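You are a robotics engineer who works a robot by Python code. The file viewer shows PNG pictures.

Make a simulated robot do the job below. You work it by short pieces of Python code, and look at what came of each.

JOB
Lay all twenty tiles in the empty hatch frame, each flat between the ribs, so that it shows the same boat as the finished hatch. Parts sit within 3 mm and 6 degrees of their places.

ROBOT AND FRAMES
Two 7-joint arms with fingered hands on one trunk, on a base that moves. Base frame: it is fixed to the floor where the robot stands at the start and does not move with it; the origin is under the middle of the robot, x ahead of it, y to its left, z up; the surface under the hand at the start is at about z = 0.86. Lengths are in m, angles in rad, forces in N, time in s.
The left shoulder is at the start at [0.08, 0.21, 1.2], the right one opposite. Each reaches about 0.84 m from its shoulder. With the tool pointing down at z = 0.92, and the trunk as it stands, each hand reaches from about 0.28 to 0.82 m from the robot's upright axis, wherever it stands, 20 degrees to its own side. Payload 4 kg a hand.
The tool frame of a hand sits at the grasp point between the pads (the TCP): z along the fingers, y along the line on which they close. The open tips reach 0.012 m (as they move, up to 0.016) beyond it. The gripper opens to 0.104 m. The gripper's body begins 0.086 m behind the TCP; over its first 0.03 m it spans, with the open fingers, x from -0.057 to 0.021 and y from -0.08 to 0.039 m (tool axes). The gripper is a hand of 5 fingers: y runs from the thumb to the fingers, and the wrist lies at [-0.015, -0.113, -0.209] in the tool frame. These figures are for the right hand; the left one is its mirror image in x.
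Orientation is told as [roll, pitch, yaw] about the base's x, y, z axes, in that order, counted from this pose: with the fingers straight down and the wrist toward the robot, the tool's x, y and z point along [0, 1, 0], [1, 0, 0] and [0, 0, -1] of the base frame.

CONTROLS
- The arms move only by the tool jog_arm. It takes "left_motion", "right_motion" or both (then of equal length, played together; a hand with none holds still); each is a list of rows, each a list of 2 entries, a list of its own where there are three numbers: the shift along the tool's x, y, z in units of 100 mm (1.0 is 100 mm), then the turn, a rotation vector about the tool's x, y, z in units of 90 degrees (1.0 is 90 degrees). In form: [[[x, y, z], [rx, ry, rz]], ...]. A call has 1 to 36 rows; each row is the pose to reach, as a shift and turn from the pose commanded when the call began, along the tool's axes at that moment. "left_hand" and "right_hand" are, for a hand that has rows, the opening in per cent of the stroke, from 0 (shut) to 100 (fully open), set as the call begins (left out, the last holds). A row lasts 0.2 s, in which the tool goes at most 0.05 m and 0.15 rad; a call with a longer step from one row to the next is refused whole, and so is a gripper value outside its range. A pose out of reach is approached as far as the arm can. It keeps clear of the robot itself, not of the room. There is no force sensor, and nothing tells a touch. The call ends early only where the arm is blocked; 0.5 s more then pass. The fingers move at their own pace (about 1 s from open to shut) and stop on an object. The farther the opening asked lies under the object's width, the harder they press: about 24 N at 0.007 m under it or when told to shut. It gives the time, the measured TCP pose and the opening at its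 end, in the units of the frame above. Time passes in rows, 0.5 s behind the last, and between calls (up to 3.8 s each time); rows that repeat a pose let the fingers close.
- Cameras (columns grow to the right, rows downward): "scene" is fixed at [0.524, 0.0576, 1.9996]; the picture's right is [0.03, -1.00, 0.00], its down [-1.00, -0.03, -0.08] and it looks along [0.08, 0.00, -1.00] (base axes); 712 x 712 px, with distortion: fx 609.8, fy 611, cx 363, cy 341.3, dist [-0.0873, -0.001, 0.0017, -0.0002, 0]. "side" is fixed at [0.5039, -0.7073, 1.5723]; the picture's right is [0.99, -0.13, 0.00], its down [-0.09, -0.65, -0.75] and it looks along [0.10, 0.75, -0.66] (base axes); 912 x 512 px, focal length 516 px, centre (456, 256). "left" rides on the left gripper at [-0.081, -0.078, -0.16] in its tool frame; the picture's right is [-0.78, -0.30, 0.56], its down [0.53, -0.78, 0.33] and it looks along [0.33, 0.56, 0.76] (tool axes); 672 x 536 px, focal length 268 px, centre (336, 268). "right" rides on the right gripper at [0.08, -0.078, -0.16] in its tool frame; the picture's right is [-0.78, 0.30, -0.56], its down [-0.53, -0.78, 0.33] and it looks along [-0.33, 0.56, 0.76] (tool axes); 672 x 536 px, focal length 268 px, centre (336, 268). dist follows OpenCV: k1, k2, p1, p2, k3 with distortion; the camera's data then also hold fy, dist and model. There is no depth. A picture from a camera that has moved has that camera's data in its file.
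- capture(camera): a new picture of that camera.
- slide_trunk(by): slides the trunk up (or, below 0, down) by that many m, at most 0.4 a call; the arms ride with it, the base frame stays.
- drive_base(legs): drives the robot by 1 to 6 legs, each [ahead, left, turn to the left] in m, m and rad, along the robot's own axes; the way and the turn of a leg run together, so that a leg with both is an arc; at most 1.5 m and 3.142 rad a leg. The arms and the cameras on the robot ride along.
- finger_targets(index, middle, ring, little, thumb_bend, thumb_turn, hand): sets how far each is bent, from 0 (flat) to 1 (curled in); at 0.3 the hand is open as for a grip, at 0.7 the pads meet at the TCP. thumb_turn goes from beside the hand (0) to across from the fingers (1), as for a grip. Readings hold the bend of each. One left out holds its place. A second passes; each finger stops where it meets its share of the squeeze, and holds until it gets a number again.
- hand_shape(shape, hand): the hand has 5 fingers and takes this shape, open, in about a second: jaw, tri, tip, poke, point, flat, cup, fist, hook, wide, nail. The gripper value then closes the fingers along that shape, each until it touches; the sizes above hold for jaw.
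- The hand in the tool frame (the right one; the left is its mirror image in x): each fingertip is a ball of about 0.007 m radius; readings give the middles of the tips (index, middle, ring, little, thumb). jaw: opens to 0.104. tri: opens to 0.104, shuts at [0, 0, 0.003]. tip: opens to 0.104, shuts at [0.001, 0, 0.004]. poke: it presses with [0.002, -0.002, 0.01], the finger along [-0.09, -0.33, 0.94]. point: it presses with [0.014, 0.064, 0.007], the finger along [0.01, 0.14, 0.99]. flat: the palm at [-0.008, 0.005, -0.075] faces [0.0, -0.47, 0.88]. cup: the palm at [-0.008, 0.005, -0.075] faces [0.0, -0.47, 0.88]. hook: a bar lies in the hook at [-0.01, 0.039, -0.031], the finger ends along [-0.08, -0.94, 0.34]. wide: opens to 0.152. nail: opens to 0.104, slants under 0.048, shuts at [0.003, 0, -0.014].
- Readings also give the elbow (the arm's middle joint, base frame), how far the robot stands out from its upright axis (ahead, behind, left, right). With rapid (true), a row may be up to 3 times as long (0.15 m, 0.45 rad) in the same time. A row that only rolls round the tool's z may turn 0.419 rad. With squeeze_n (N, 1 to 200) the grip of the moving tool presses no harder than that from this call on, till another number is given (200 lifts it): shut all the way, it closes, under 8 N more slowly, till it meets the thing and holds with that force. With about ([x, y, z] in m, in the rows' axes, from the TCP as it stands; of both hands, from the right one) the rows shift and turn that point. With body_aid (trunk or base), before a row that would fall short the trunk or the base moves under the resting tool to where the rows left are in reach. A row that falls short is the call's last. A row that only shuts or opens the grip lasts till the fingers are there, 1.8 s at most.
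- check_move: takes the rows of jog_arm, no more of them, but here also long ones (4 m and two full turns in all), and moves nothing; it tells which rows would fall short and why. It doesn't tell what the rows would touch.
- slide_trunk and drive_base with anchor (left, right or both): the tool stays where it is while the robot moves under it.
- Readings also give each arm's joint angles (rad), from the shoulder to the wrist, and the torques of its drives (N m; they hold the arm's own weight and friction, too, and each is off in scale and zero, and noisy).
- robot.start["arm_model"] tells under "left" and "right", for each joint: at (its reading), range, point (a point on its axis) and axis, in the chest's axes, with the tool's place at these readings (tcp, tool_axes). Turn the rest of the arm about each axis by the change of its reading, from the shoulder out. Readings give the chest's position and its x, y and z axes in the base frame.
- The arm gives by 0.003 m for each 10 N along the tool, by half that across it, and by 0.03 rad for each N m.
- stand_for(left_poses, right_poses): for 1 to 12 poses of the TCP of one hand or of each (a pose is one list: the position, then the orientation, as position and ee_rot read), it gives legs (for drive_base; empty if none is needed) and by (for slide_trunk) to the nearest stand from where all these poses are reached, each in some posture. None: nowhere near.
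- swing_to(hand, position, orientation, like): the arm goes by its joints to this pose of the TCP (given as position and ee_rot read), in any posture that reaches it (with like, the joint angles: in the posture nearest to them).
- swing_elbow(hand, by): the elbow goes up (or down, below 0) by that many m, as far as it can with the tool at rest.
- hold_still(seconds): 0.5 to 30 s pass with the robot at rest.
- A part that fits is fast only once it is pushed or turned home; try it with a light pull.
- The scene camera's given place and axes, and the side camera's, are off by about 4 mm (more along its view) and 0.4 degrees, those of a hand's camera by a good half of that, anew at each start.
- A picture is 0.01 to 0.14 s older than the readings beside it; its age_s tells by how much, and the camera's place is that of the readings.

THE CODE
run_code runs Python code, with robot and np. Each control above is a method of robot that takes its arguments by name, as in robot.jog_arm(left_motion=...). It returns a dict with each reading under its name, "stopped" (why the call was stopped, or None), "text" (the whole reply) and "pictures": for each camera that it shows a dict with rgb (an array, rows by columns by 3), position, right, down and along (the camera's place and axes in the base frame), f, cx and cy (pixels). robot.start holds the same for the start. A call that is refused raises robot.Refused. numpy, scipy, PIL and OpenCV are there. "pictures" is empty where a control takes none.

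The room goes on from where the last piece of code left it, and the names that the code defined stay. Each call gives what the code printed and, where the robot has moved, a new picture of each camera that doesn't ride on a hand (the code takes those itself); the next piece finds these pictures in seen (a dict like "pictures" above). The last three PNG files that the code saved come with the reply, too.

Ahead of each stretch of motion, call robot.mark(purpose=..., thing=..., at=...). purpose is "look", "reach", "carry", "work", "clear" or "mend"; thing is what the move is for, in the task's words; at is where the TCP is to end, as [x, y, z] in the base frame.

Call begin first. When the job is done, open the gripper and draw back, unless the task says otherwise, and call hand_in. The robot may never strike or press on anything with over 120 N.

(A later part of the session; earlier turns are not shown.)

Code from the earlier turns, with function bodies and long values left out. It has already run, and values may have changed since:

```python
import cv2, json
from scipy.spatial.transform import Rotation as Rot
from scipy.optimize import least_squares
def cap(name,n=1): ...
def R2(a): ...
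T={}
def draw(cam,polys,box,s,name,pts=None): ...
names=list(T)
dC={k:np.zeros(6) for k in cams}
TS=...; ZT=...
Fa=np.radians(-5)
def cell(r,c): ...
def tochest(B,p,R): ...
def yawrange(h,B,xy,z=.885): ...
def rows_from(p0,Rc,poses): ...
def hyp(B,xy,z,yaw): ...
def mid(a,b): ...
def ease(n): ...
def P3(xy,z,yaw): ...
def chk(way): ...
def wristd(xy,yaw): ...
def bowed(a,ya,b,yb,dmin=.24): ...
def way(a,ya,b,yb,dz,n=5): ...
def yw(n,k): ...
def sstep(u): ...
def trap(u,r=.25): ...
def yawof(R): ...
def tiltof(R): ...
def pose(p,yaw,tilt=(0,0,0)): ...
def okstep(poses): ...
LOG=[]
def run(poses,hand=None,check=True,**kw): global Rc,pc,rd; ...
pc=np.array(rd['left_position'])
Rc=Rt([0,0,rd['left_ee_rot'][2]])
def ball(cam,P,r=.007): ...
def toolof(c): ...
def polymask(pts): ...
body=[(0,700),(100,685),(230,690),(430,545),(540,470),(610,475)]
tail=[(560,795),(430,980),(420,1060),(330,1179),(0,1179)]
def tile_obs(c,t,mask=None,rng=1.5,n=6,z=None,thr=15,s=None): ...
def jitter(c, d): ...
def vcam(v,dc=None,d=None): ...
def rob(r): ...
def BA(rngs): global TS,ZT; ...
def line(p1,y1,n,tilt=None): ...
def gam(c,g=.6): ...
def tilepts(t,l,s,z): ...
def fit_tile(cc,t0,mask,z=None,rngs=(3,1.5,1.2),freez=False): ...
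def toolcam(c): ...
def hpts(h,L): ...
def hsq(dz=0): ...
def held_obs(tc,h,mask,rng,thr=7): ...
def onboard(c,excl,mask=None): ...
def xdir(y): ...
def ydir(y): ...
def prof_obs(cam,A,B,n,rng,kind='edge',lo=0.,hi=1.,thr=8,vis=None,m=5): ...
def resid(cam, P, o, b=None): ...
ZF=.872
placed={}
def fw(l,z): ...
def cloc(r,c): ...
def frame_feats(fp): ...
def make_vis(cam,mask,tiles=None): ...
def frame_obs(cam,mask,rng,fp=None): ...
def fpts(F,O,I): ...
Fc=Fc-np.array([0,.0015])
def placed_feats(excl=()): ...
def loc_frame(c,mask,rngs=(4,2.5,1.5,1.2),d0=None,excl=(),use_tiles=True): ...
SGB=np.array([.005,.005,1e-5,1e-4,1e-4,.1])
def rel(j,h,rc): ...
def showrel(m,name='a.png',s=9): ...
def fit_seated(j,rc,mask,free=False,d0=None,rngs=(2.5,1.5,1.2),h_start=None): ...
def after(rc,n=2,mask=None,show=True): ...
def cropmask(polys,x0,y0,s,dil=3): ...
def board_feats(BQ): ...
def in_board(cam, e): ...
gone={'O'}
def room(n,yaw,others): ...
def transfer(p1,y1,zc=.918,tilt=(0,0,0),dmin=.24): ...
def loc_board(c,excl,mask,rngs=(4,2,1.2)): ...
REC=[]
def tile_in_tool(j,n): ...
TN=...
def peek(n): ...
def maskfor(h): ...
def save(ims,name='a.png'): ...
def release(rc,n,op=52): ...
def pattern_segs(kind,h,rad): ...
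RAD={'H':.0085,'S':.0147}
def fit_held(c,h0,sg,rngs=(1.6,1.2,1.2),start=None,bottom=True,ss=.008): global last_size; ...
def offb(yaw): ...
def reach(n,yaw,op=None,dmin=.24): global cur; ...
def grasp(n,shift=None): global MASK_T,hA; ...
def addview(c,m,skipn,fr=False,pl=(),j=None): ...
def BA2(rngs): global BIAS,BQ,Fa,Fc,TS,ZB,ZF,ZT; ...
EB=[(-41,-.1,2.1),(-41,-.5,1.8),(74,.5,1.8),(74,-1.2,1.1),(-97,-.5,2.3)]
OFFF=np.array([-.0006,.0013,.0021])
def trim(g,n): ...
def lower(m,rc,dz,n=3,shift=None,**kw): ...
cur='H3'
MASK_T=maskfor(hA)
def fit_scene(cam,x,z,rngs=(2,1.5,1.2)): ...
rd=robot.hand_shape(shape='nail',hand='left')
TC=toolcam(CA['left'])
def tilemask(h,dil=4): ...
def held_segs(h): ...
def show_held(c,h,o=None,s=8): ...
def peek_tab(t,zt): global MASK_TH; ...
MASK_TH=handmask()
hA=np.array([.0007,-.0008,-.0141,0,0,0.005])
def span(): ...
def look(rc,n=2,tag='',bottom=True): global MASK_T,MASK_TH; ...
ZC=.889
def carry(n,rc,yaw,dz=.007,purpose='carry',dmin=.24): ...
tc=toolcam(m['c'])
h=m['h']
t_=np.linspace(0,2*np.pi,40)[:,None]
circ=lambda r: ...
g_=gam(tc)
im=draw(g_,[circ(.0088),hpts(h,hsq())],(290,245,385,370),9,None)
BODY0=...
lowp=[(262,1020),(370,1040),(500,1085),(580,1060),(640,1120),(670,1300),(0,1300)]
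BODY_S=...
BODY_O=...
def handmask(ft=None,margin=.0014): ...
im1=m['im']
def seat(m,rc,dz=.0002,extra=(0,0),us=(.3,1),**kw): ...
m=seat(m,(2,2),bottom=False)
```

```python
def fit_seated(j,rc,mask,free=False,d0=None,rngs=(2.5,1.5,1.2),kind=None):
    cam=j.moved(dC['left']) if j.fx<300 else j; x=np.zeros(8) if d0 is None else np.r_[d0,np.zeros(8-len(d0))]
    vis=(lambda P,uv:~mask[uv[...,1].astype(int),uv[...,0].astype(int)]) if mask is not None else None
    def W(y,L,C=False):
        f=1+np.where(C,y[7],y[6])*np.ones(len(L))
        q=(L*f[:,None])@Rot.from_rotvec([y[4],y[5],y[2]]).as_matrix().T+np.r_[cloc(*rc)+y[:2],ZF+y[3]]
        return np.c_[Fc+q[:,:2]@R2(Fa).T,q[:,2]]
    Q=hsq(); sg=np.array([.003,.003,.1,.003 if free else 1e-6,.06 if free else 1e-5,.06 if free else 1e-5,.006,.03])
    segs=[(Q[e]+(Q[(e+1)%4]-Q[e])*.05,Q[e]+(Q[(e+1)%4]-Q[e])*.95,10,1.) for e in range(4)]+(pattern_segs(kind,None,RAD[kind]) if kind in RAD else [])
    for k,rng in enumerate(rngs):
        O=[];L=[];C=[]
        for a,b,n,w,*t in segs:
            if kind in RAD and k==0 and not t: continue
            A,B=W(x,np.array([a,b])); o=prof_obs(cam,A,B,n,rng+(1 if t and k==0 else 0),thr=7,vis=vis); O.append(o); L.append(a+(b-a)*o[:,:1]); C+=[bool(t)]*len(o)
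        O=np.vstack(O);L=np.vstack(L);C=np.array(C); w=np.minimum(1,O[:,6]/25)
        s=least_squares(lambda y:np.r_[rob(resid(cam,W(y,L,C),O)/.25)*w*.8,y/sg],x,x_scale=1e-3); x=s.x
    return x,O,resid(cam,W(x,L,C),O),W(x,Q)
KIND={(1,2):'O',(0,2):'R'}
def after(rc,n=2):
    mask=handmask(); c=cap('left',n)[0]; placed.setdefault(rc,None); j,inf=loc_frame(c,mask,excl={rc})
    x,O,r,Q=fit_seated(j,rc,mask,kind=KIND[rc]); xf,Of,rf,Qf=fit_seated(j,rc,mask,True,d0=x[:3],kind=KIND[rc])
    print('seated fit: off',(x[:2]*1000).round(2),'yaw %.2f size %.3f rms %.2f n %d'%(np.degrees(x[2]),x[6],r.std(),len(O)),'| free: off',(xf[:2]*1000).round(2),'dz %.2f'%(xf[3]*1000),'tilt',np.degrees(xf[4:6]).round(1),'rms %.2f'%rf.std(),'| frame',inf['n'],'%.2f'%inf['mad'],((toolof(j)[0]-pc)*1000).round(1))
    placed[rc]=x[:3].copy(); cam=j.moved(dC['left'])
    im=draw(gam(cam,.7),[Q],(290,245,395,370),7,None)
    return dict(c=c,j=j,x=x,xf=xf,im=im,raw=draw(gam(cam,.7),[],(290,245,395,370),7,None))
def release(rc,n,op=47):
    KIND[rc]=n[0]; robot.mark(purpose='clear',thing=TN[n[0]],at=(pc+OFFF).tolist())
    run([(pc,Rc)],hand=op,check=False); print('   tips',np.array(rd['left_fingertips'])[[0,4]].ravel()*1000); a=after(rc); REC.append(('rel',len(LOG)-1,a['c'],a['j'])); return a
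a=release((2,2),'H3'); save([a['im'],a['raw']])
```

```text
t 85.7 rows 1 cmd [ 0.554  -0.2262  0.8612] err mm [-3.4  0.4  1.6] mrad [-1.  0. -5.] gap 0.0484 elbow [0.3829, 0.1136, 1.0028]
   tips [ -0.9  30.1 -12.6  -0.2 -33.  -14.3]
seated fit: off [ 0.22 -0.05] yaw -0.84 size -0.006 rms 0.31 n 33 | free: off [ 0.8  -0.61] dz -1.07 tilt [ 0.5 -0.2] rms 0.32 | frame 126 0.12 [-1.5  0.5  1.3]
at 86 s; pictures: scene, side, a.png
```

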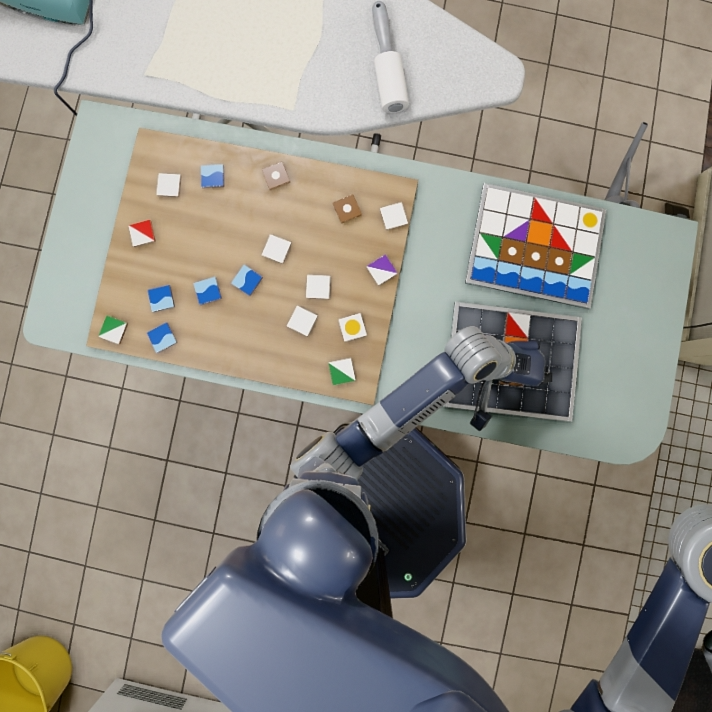

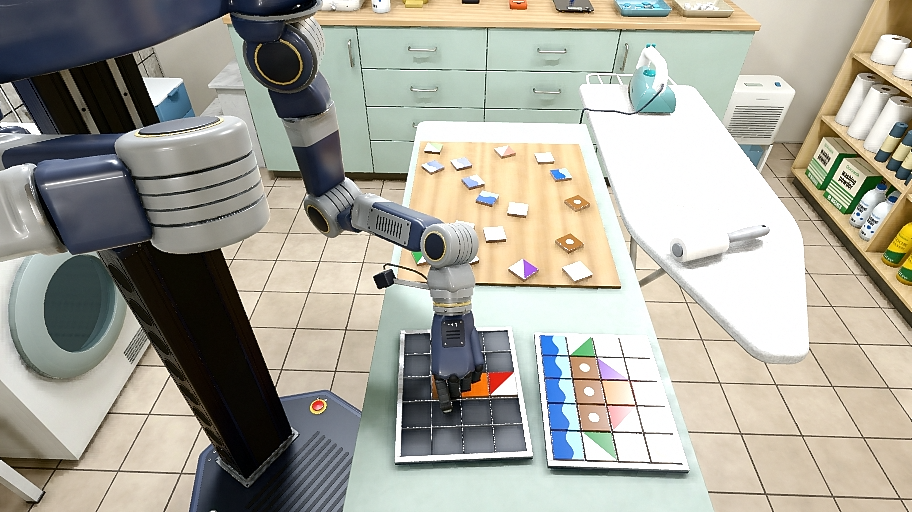

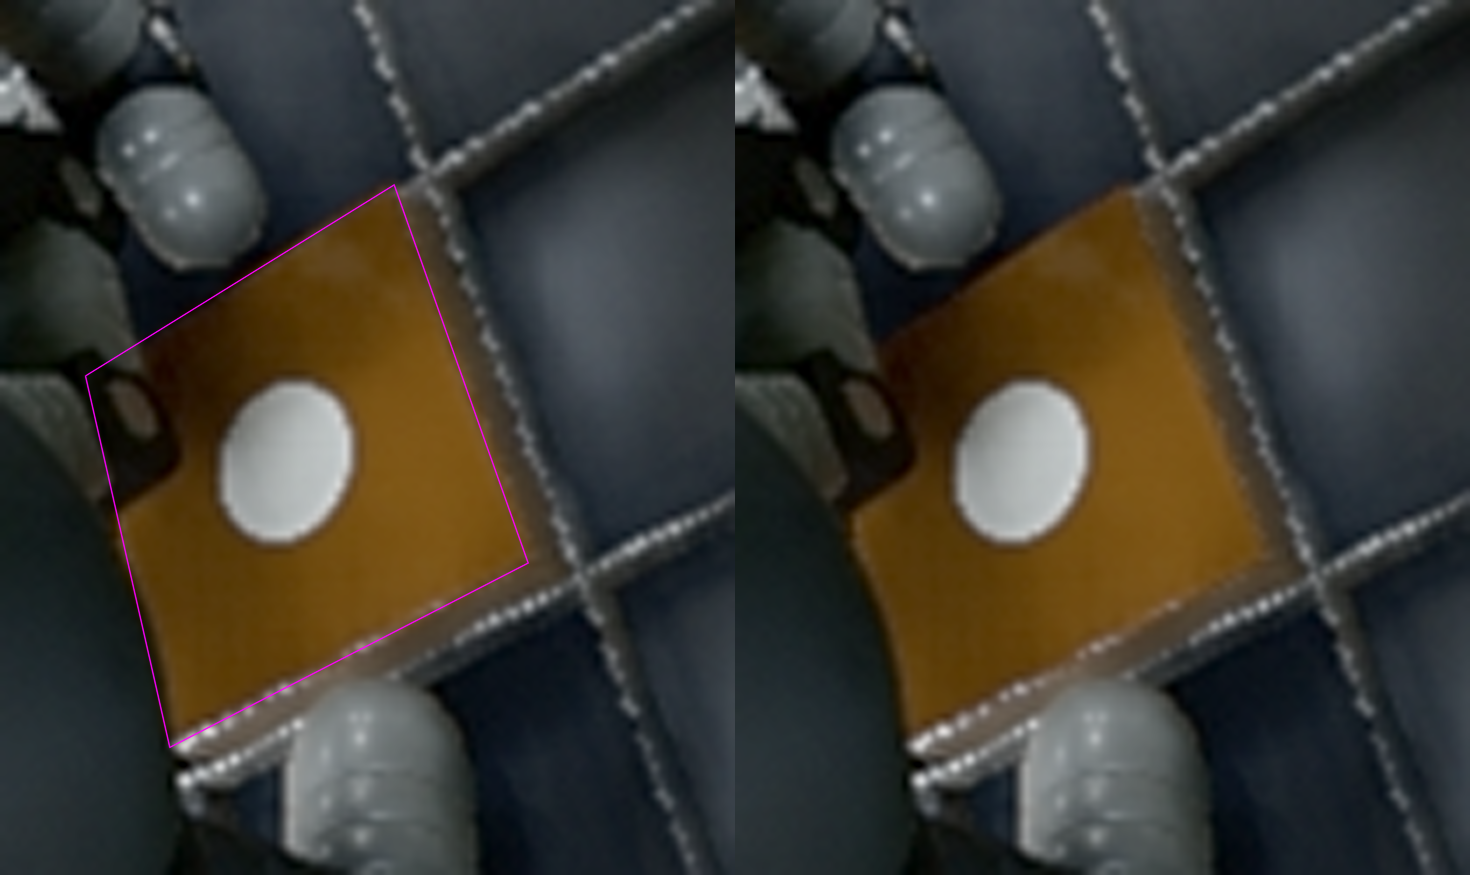

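```python
gone.add('H3')
def room(n,yaw,others):
    tips=[T[n][:2]+ydir(yaw)*b for b in(.032,.041,-.033,-.042)]; best=(9,None)
    for o in others:
        if o==n: continue
        for t in tips:
            l=np.abs((t-T[o][:2])@R2(T[o][2]))-TS/2; d=np.linalg.norm(np.maximum(l,0))-.008
            if d<best[0]: best=(d,o)
    return round(best[0]*1000),best[1]
for n in names:
    if n not in gone: print(n,[(round((yw(n,k)+100)%360-100),room(n,yw(n,k),set(names)-gone)) for k in range(2)])
ZG=ZT-.0148; ZOFF=.0021
def yawnear(n,y): return y+(np.degrees(T[n][2])-y+45)%90-45
def peek(n):
    global MASK_TH
    MASK_TH=handmask(); c=cap('left',2)[0]; j,k,e,d=loc_board(c,{n},MASK_TH|tilemask(np.array([0,0,-.014,0,0,0]),10)); h=tile_in_tool(j,n); p,R=toolof(j)
    print('at',n,'tile in tool',(h*1000).round(1),'true-cmd',((p-pc)*1000).round(1),'n',k,'%.2f'%e,'d',(d*1000).round(1))
    return dict(c=c,j=j,h=h,p=p,n=n)
def reach(n,yaw,op=None,dmin=.24):
    global cur; cur=n; yaw=yawnear(n,yaw)
    tt=np.r_[T[n][:2]+xdir(yaw)*.0012+ydir(yaw)*.0012,ZG]
    print('== ',n,'yaw %.1f'%yaw,'room',room(n,yaw,set(names)-gone))
    poses=transfer(tt-offb(yaw),yaw,zc=ZC,dmin=dmin)
    robot.mark(purpose='reach',thing=TN[n[0]],at=tt.tolist())
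    run(poses,hand=op); print('   ',rd['left_joint angles'],np.array(rd['left_fingertips'])[[0,4]].ravel()*1000)
    g=peek(n); REC.append(('reach',len(LOG)-1,g['c'],g['j'])); EB.append((yaw,*((g['p']-pc)[:2]*1000))); return g
def grasp(n):
    global hA,MASK_T,MASK_TH
    run([(pc,Rc)]*2,hand=0,squeeze_n=8,check=False); ft=np.array(rd['left_fingertips']); MASK_TH=handmask()
    c=cap('left',2)[0]; j,k,e,d=loc_board(c,{n},MASK_TH|tilemask(np.array([0,0,-.014,0,0,0]),10)); h0=tile_in_tool(j,n)
    h1=h0.copy(); h1[1]=(ft[0,1]+ft[4,1])/2-.0003
    hA,o,r=fit_held(c,h1,SGB,rngs=(2.5,1.5,1.2),bottom=False); gone.add(n)
    print('gripped: before',(h0*1000).round(1),'now',(hA*1000).round(1),'size %.3f rms %.2f n %d'%(last_size,r.std(),len(o)),'true-cmd',((toolof(j)[0]-pc)*1000).round(1),'tips',ft[[0,4]].ravel()*1000,'span %.1f'%(span()*1000))
    REC.append(('grip',len(LOG)-1,c,j))
    return show_held(c,hA,o,6),(.051<span()<.0565 and abs(hA[1])<.004 and hA[2]<ft[[0,4],2].mean()+.0012)
g=reach('G2',103); save([show_held(g['c'],g['h'],None,7)])
```

```text
W1 [(-2, (32, 'R1')), (88, (15, 'B1'))]
B1 [(5, (58, 'W1')), (95, (14, 'W1'))]
H1 [(23, (73, 'W3')), (113, (54, 'B1'))]
H2 [(24, (47, 'W2')), (114, (20, 'W2'))]
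W2 [(18, (36, 'P')), (108, (18, 'H2'))]
R1 [(196, (41, 'W1')), (-74, (56, 'W1'))]
W3 [(-20, (10, 'B4')), (70, (32, 'W4'))]
P [(124, (52, 'W2')), (214, (44, 'W2'))]
B2 [(195, (-1, 'B5')), (-75, (19, 'B3'))]
B3 [(19, (49, 'B4')), (109, (-3, 'B4'))]
B4 [(58, (23, 'B3')), (148, (5, 'W3'))]
W4 [(-1, (3, 'W5')), (89, (30, 'W5'))]
W5 [(-24, (-1, 'W4')), (66, (27, 'S'))]
S [(18, (14, 'G2')), (108, (30, 'W5'))]
G1 [(-18, (51, 'B2')), (72, (20, 'B5'))]
B5 [(209, (4, 'B2')), (-61, (34, 'B2'))]
G2 [(13, (13, 'S')), (103, (47, 'S'))]
==  G2 yaw 103.3 room (47, 'S')
Traceback (most recent call last):
  File "code61", line 37, in <module>
    g=reach('G2',103); save([show_held(g['c'],g['h'],None,7)])
  File "code61", line 26, in reach
    run(poses,hand=op); print('   ',rd['left_joint angles'],np.array(rd['left_fingertips'])[[0,4]].ravel()*1000)
    ~~~^^^^^^^^^^^^^^^
  File "code16", line 32, in run
    if 'every row is in reach' not in ck: raise RuntimeError(ck['text'])
                                          ^^^^^^^^^^^^^^^^^^^^^^^^^^^^^^
RuntimeError: left hand would fall short: row 25 (row 25: joint 6 at its end (1 is at the shoulder); short by 0.009 m and 3.089 rad; another posture of the arm reaches the last pose; with body_aid the robot looks for a place from which the rows are in reach)
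left fingertips at the last pose, as now bent (base frame): [[0.536, 0.125, 0.873], [0.534, 0.089, 0.909], [0.519, 0.081, 0.919], [0.509, 0.079, 0.924], [0.549, 0.063, 0.874]]
at 86 s; pictures: scene, side
```

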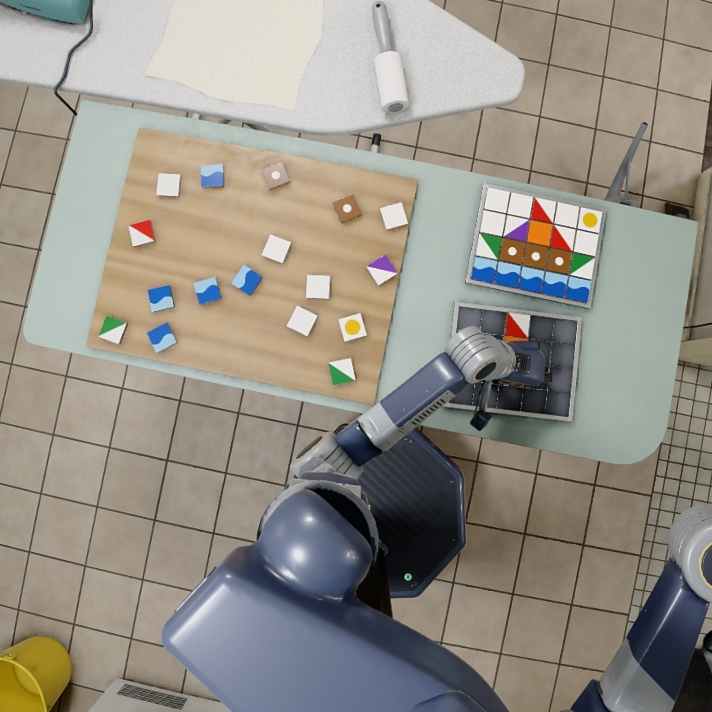

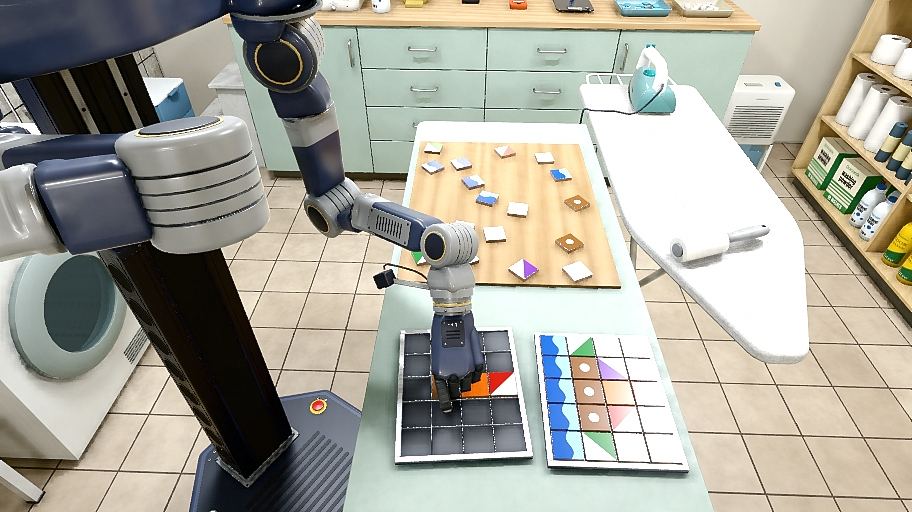

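```python
def rows_from(p0,Rc,poses):
    out=[]; prev=np.zeros(3)
    for p,R in poses:
        v=Rot.from_matrix(Rc.T@R).as_rotvec(); a=np.linalg.norm(v)
        if a>1e-6: v=min((v*(a+k*2*np.pi)/a for k in(-1,0,1)),key=lambda w:np.linalg.norm(w-prev))
        prev=v; out.append([(Rc.T@(p-p0)/.1).tolist(),(v/(np.pi/2)).tolist()])
    return out
def test(steps,dz=0.,dmin=.24):
    a=pc[:2].copy(); ya=yawof(Rc); w=[]
    for b,yb in steps:
        f,bow=bowed(a,ya,b,yb,dmin); w+=[(f(u),ZC-dz,ya+(yb-ya)*u) for u in np.linspace(0,1,6)]+[(b,ZG-.002-dz,yb)]; a,ya=np.array(b),yb
    try: return chk(w).strip()[:150]
    except robot.Refused as e: return str(e)
for n,y,rc,yp in [('G2',103,(2,4),-5),('G2',13,(2,4),-95),('G1',72,(2,0),-5),('G1',-18,(2,0),-95),('R1',106,(1,3),-95),('B2',105,(3,0),-95),('B5',119,(3,4),-95),('W1',-2,(0,0),-5),('B1',5,(3,1),-5),('H1',23,(2,1),-5),('P',34,(1,1),-95),('S',18,(0,4),-5),('W2',18,(0,3),-5),('W2',-72,(1,4),-95),('B3',19,(3,3),-5),('B4',-32,(3,2),-95)]:
    print(n,y,rc,yp,test([(T[n][:2],y),(cell(*rc),yp)]))
```

```text
G2 103 (2, 4) -5 every row is in reach
G2 13 (2, 4) -95 every row is in reach
G1 72 (2, 0) -5 every row is in reach
G1 -18 (2, 0) -95 every row is in reach
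R1 106 (1, 3) -95 every row is in reach
B2 105 (3, 0) -95 every row is in reach
B5 119 (3, 4) -95 every row is in reach
W1 -2 (0, 0) -5 every row is in reach
B1 5 (3, 1) -5 every row is in reach
H1 23 (2, 1) -5 every row is in reach
P 34 (1, 1) -95 every row is in reach
S 18 (0, 4) -5 every row is in reach
W2 18 (0, 3) -5 every row is in reach
W2 -72 (1, 4) -95 every row is in reach
B3 19 (3, 3) -5 every row is in reach
B4 -32 (3, 2) -95 every row is in reach
at 86 s; pictures: scene, side
```

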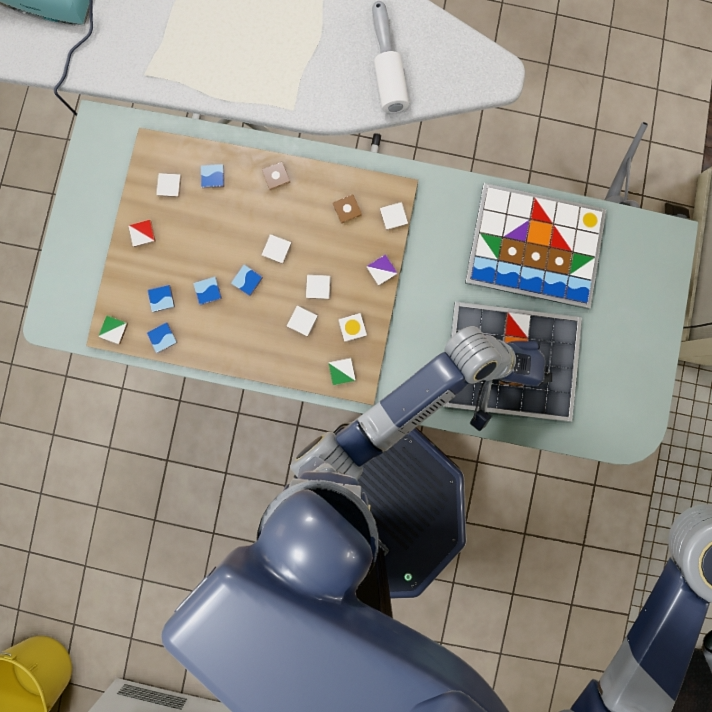

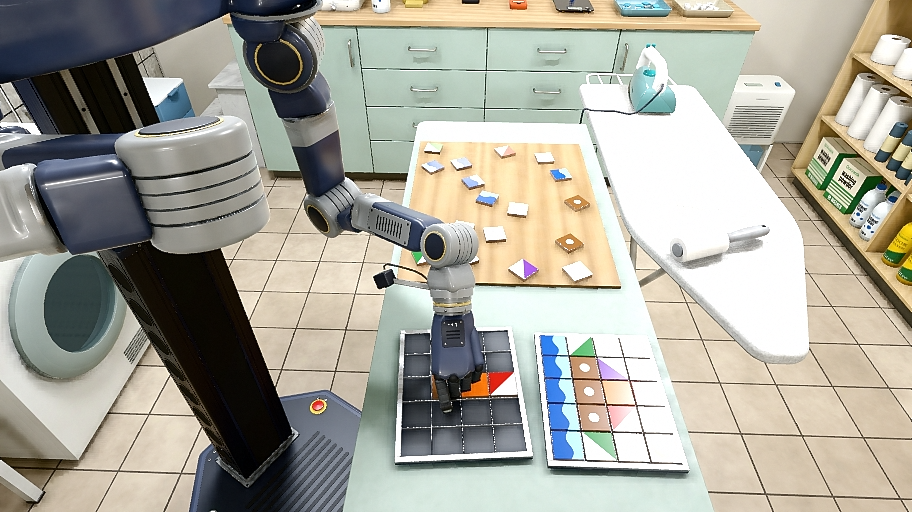

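```python
g=reach('S',18); save([show_held(g['c'],g['h'],None,7)])
```

```text
==  S yaw 17.9 room (14, 'G2')
t 90.1 rows 20 cmd [0.6301 0.0775 0.858 ] err mm [-3.4  2.   3.7] mrad [-1.  1. -1.] gap 0.0483 elbow [0.2161, 0.0573, 1.0342]
    [1.091, -0.442, -0.405, 2.033, -0.377, -1.009, 0.358] [ -1.   30.7 -14.3  -0.2 -33.  -14.3]
at S tile in tool [ -2.1  -1.4 -13.    0.8   3.1  -0.7] true-cmd [-0.5  2.6  3.9] n 136 0.60 d [ 1.6  0.5 -1.8  1.4 -2.6 -0. ]
at 90 s; pictures: scene, side, a.png
```

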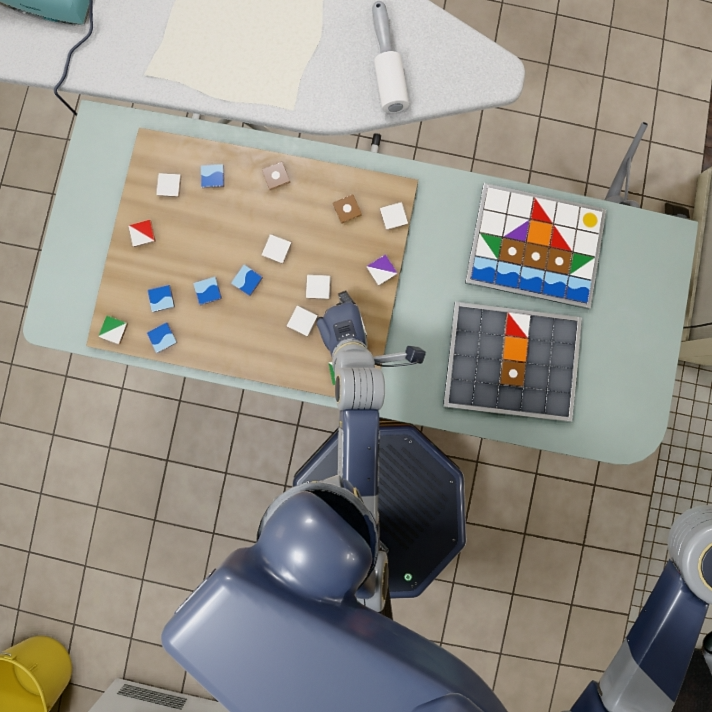

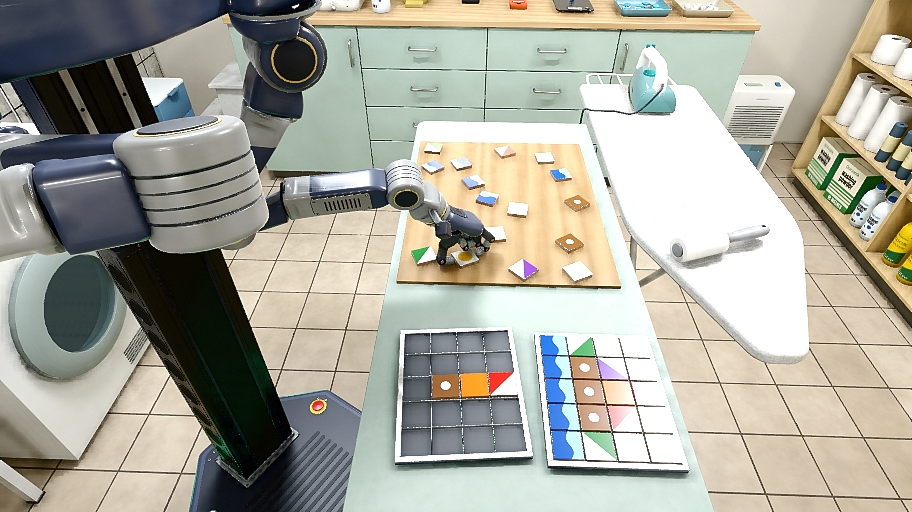

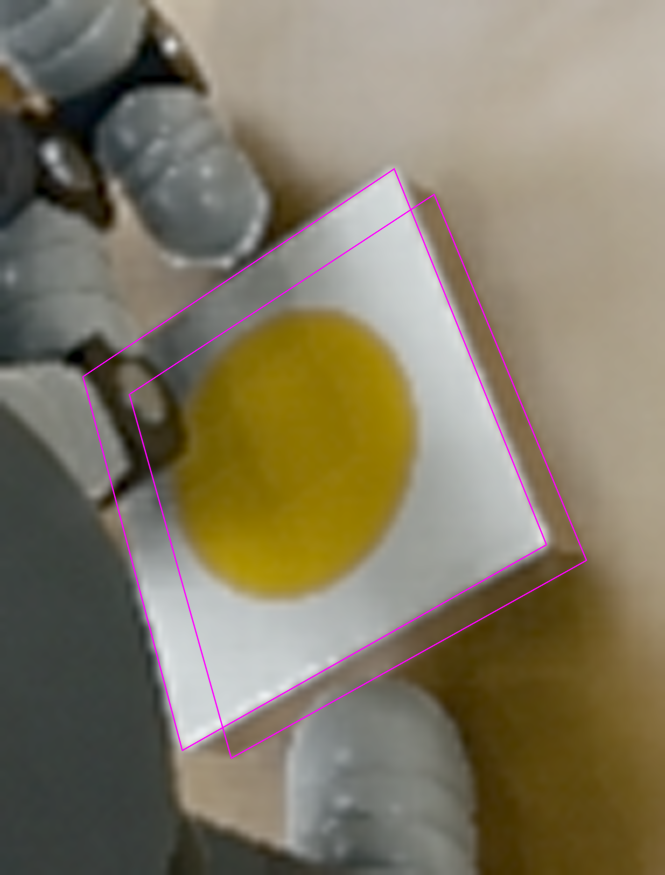

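```python
im0,ok=grasp('S'); print(ok); save([im0])
tc=toolcam(REC[-1][2]); 
for a_,b_,*_ in pattern_segs('S',hA,RAD['S']):
    A,B=hpts(hA,np.array([a_,b_])); o=prof_obs(tc,A,B,1,3,thr=6); print(resid(tc,(A+B)[None]/2,o).round(2),end=' ')
```

```text
t 91.0 rows 2 cmd [0.6301 0.0775 0.858 ] err mm [-1.2  3.   2.7] mrad [-2. -4.  1.] gap 0.0408 elbow [0.217, 0.0563, 1.0345]
gripped: before [ -2.5  -2.9 -14.4   4.8   2.8  -0.5] now [ -3.   -0.1 -14.4   4.8   2.8   6.5] size -0.001 rms 0.12 n 27 true-cmd [0.8 3.4 2.6] tips [ -1.9  27.2 -15.1  -1.1 -26.9 -14.8] span 54.1
True
[-0.01] [-2.16] [0.11] [-0.] [0.35] [-0.05] [-0.15] [-0.06] [-0.28] [-0.15] [-0.22] [0.13]
at 91 s; pictures: scene, side, a.png
```

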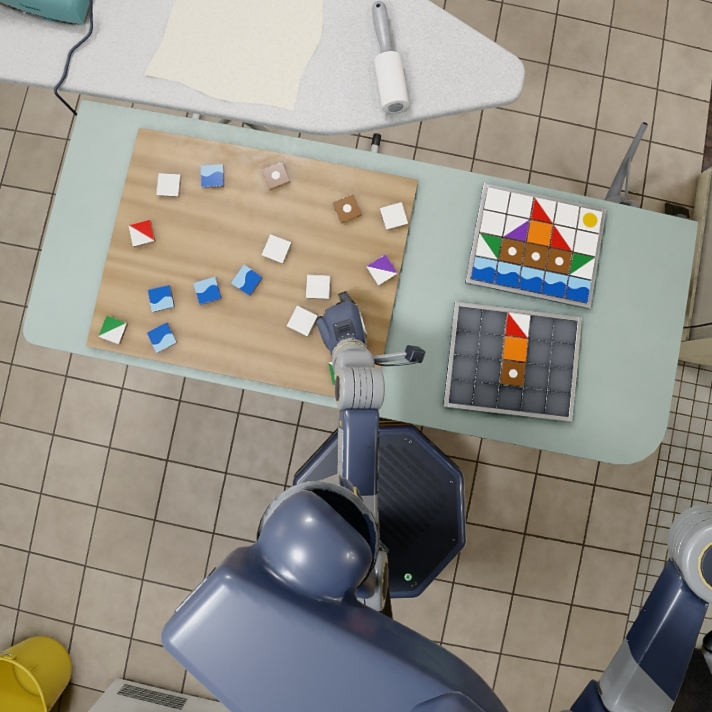

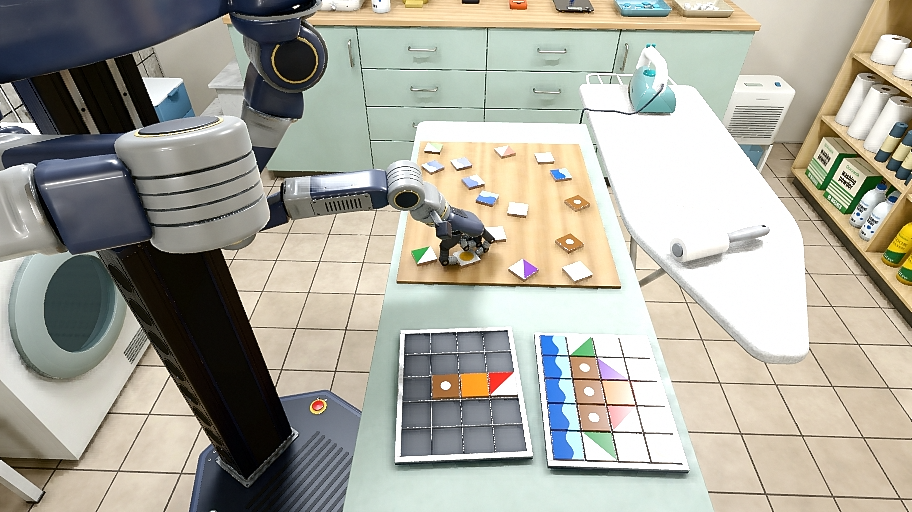

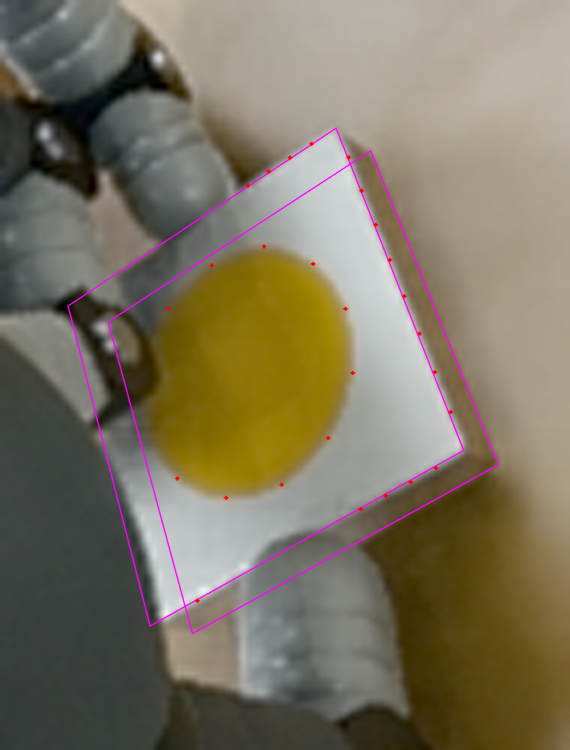

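```python
OFFF=np.array([-.001,.0008,.0018])
m=carry('S',(0,4),-5,dz=.006); save([show_held(m['c'],m['h'],m['o'],8)])
cam=m['j'].moved(dC['left']); draw(gam(cam,.8),[],(0,0,672,536),2,'b.png',pts=m['inf']['O'][:,1:3]); print(m['inf']['sd'])
```

```text
t 94.4 rows 15 cmd [ 0.6377 -0.3225  0.8659] err mm [-1.9 -0.3  2.6] mrad [2. 6. 1.] gap 0.0385 elbow [0.5166, 0.0025, 1.0666]
   span 53.4 [0.094, 0.716, -1.03, 1.134, -0.04, -1.484, 1.471] [ -3.   26.5 -13.6  -1.1 -26.9 -14.8]
 held [ -3.3  -0.2 -14.4  11.5  27.2  17.3] size 0.001 rms 0.19 n 41 | frame n 79 mad 0.16 true-cmd [0.7 0.2 2. ] | off [ 1.61 -0.55] dz 6.2 yaw -0.43 tilt [1.9 0.9]
[0.0321 0.061  0.1852]
at 94 s; pictures: scene, side, a.png, b.png
```

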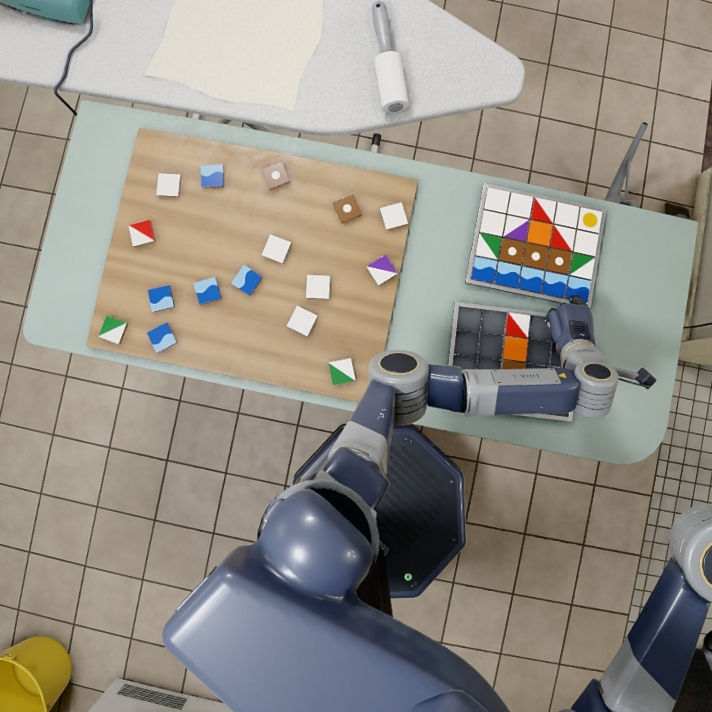

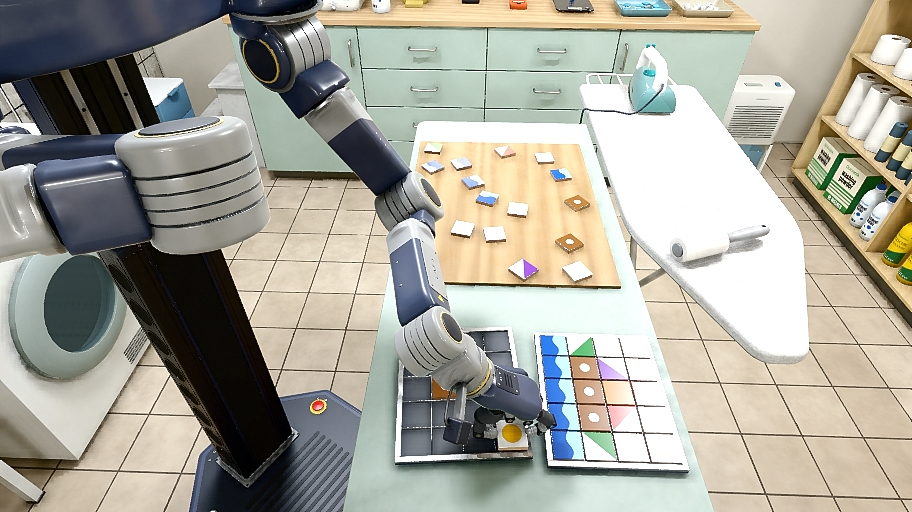

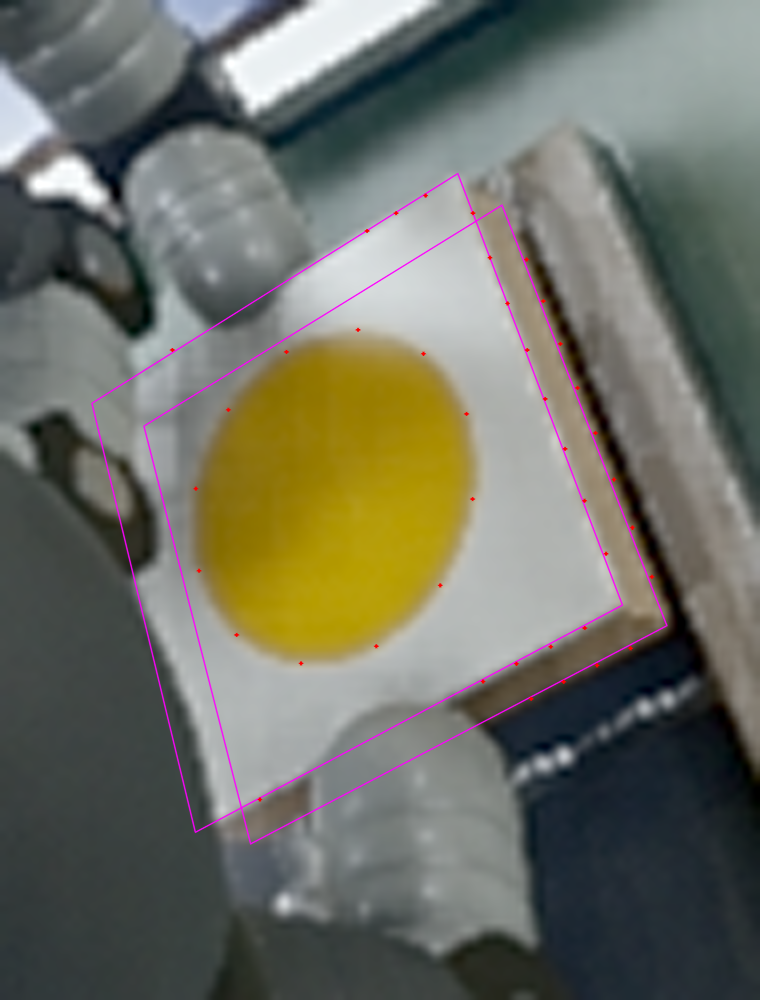

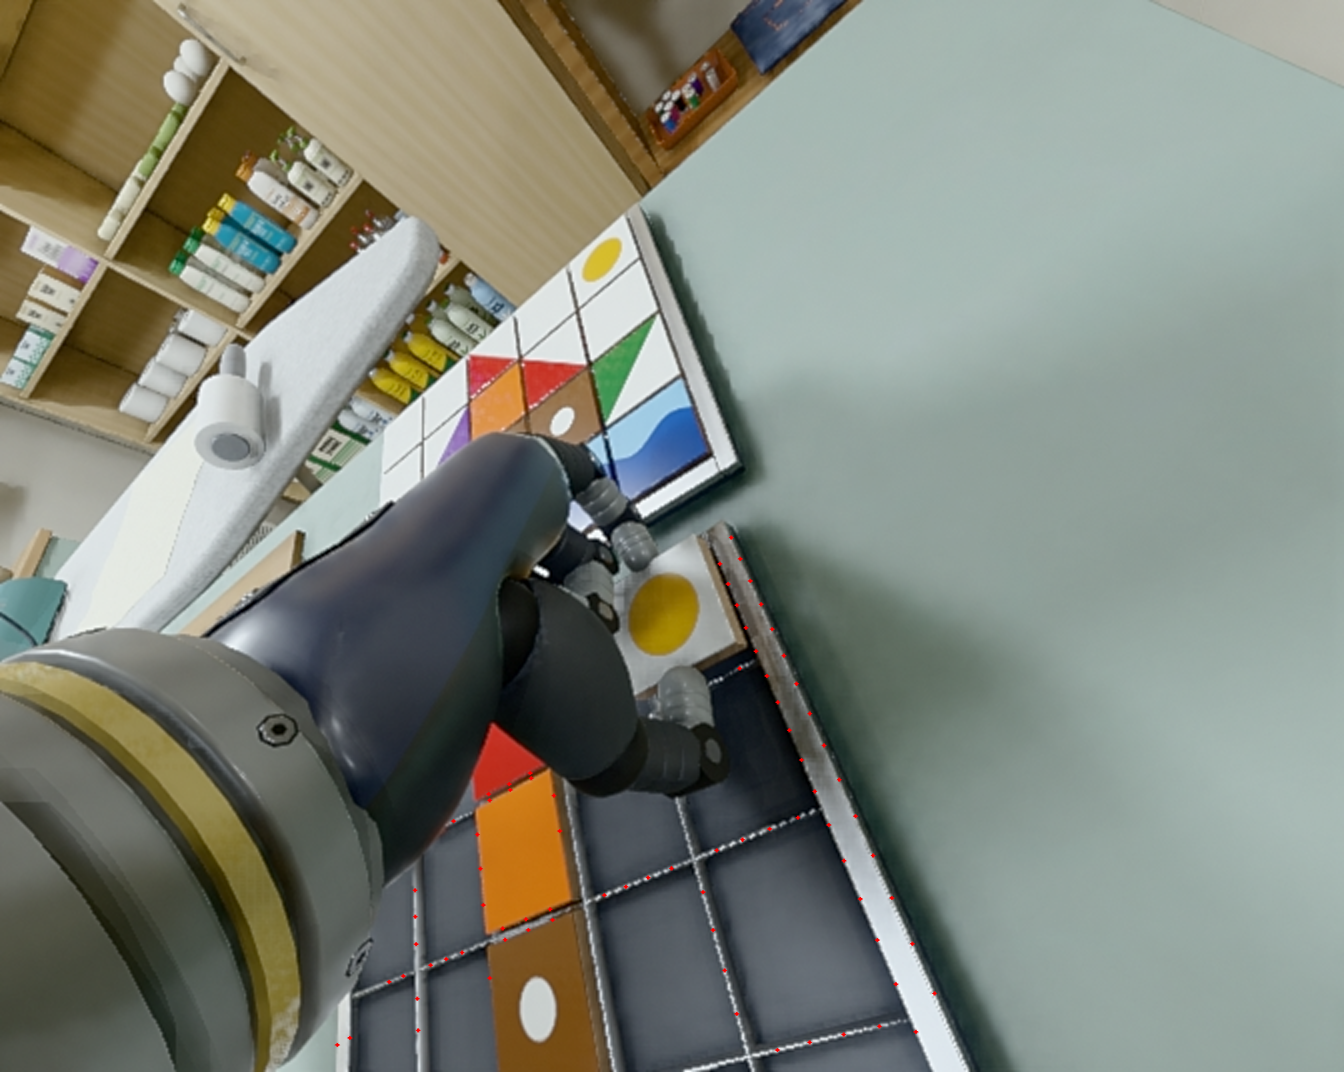

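```python
def shift_for(m):
    e=toolof(m['j'])[0]-pc; return np.array([.0003,.45*(.001-e[1]),.5*(.0018-e[2])])
m=lower(m,(0,4),.0012,shift=shift_for(m)); save([show_held(m['c'],m['h'],m['o'],8)])
```

```text
t 95.3 rows 3 cmd [ 0.6358 -0.3221  0.861 ] err mm [-2.8  0.3  2.7] mrad [ 2.  3. -2.] gap 0.0386 elbow [0.5176, 0.0024, 1.066]
 held [ -3.1  -0.2 -14.4   8.4  23.7  13.8] size 0.002 rms 0.38 n 40 | frame n 70 mad 0.15 true-cmd [ 0.1 -0.   2.2] | off [-0.88 -0.45] dz 1.5 yaw -0.20 tilt [1.6 0.6]
   asked [-1.9  0.3 -4.9] got [-2.5  0.1 -4.7] [0.087, 0.709, -1.031, 1.126, -0.049, -1.473, 1.484]
at 95 s; pictures: scene, side, a.png
```

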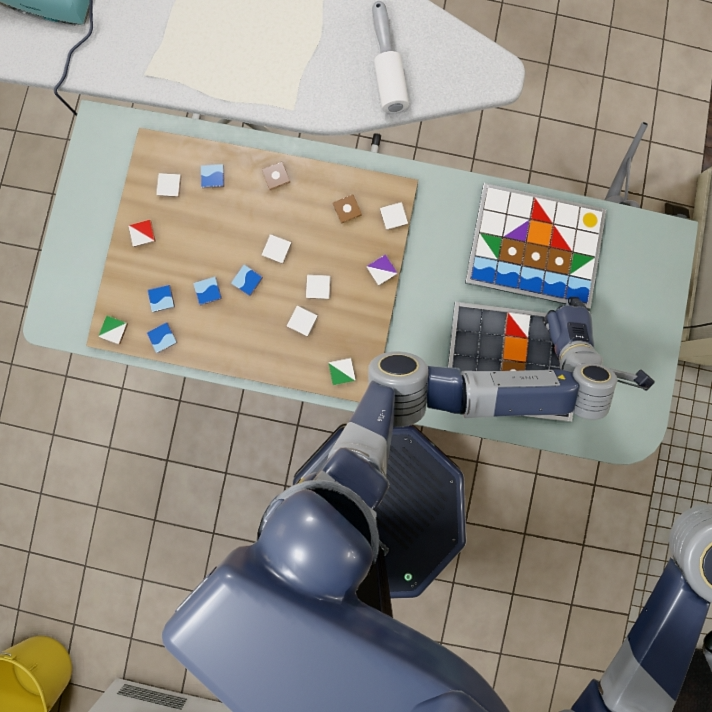

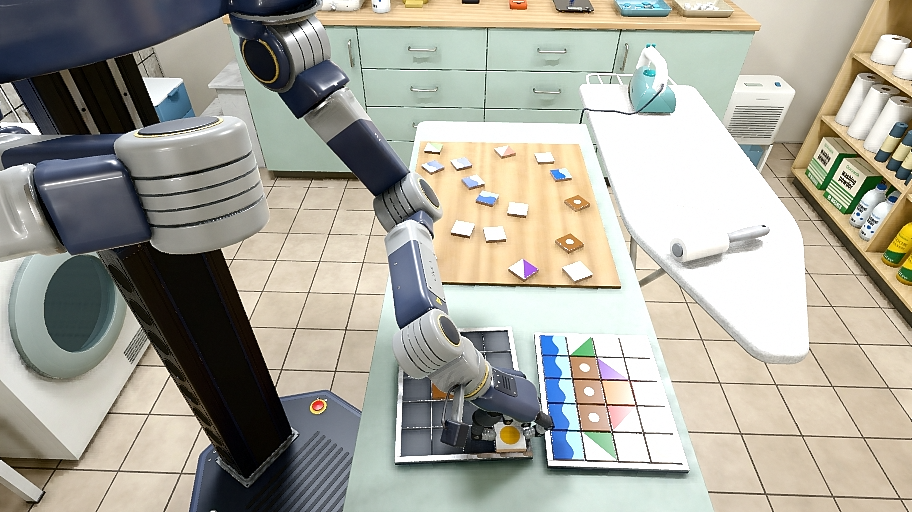

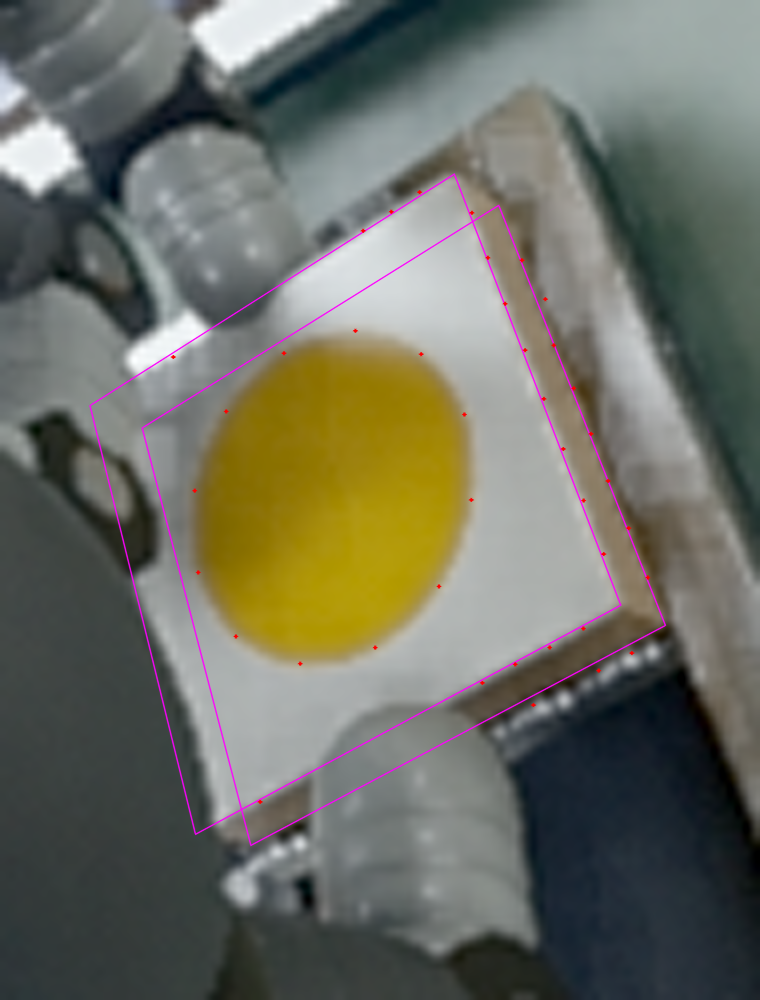

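```python
def good(m,tol=.00065): return np.abs(m['l']).max()+abs(np.radians(m['dy']))*.021*.7<tol+.0001
m=seat(m,(0,4),dz=.0004,bottom=False); ims=[show_held(m['c'],m['h'],m['o'],7)]
if good(m): a=release((0,4),'S'); ims.append(a['im'])
save(ims)
```

```text
t 96.0 rows 2 cmd [ 0.6367 -0.3217  0.8599] err mm [-3.7  0.3  3.5] mrad [0. 0. 0.] gap 0.0386 elbow [0.5148, 0.0026, 1.0633]
 held [ -3.2  -0.3 -14.4  -0.2  -1.8   4. ] size 0.003 rms 0.13 n 30 | frame n 66 mad 0.14 true-cmd [-0.6 -0.4  3. ] | off [-0.65 -0.74] dz 1.1 yaw 0.82 tilt [ 0.  -0.1]
   asked [ 0.9  0.4 -1.1] got [ 0.2 -0.1 -0.4] [0.086, 0.707, -1.03, 1.126, -0.054, -1.477, 1.492]
at 96 s; pictures: scene, side, a.png
```

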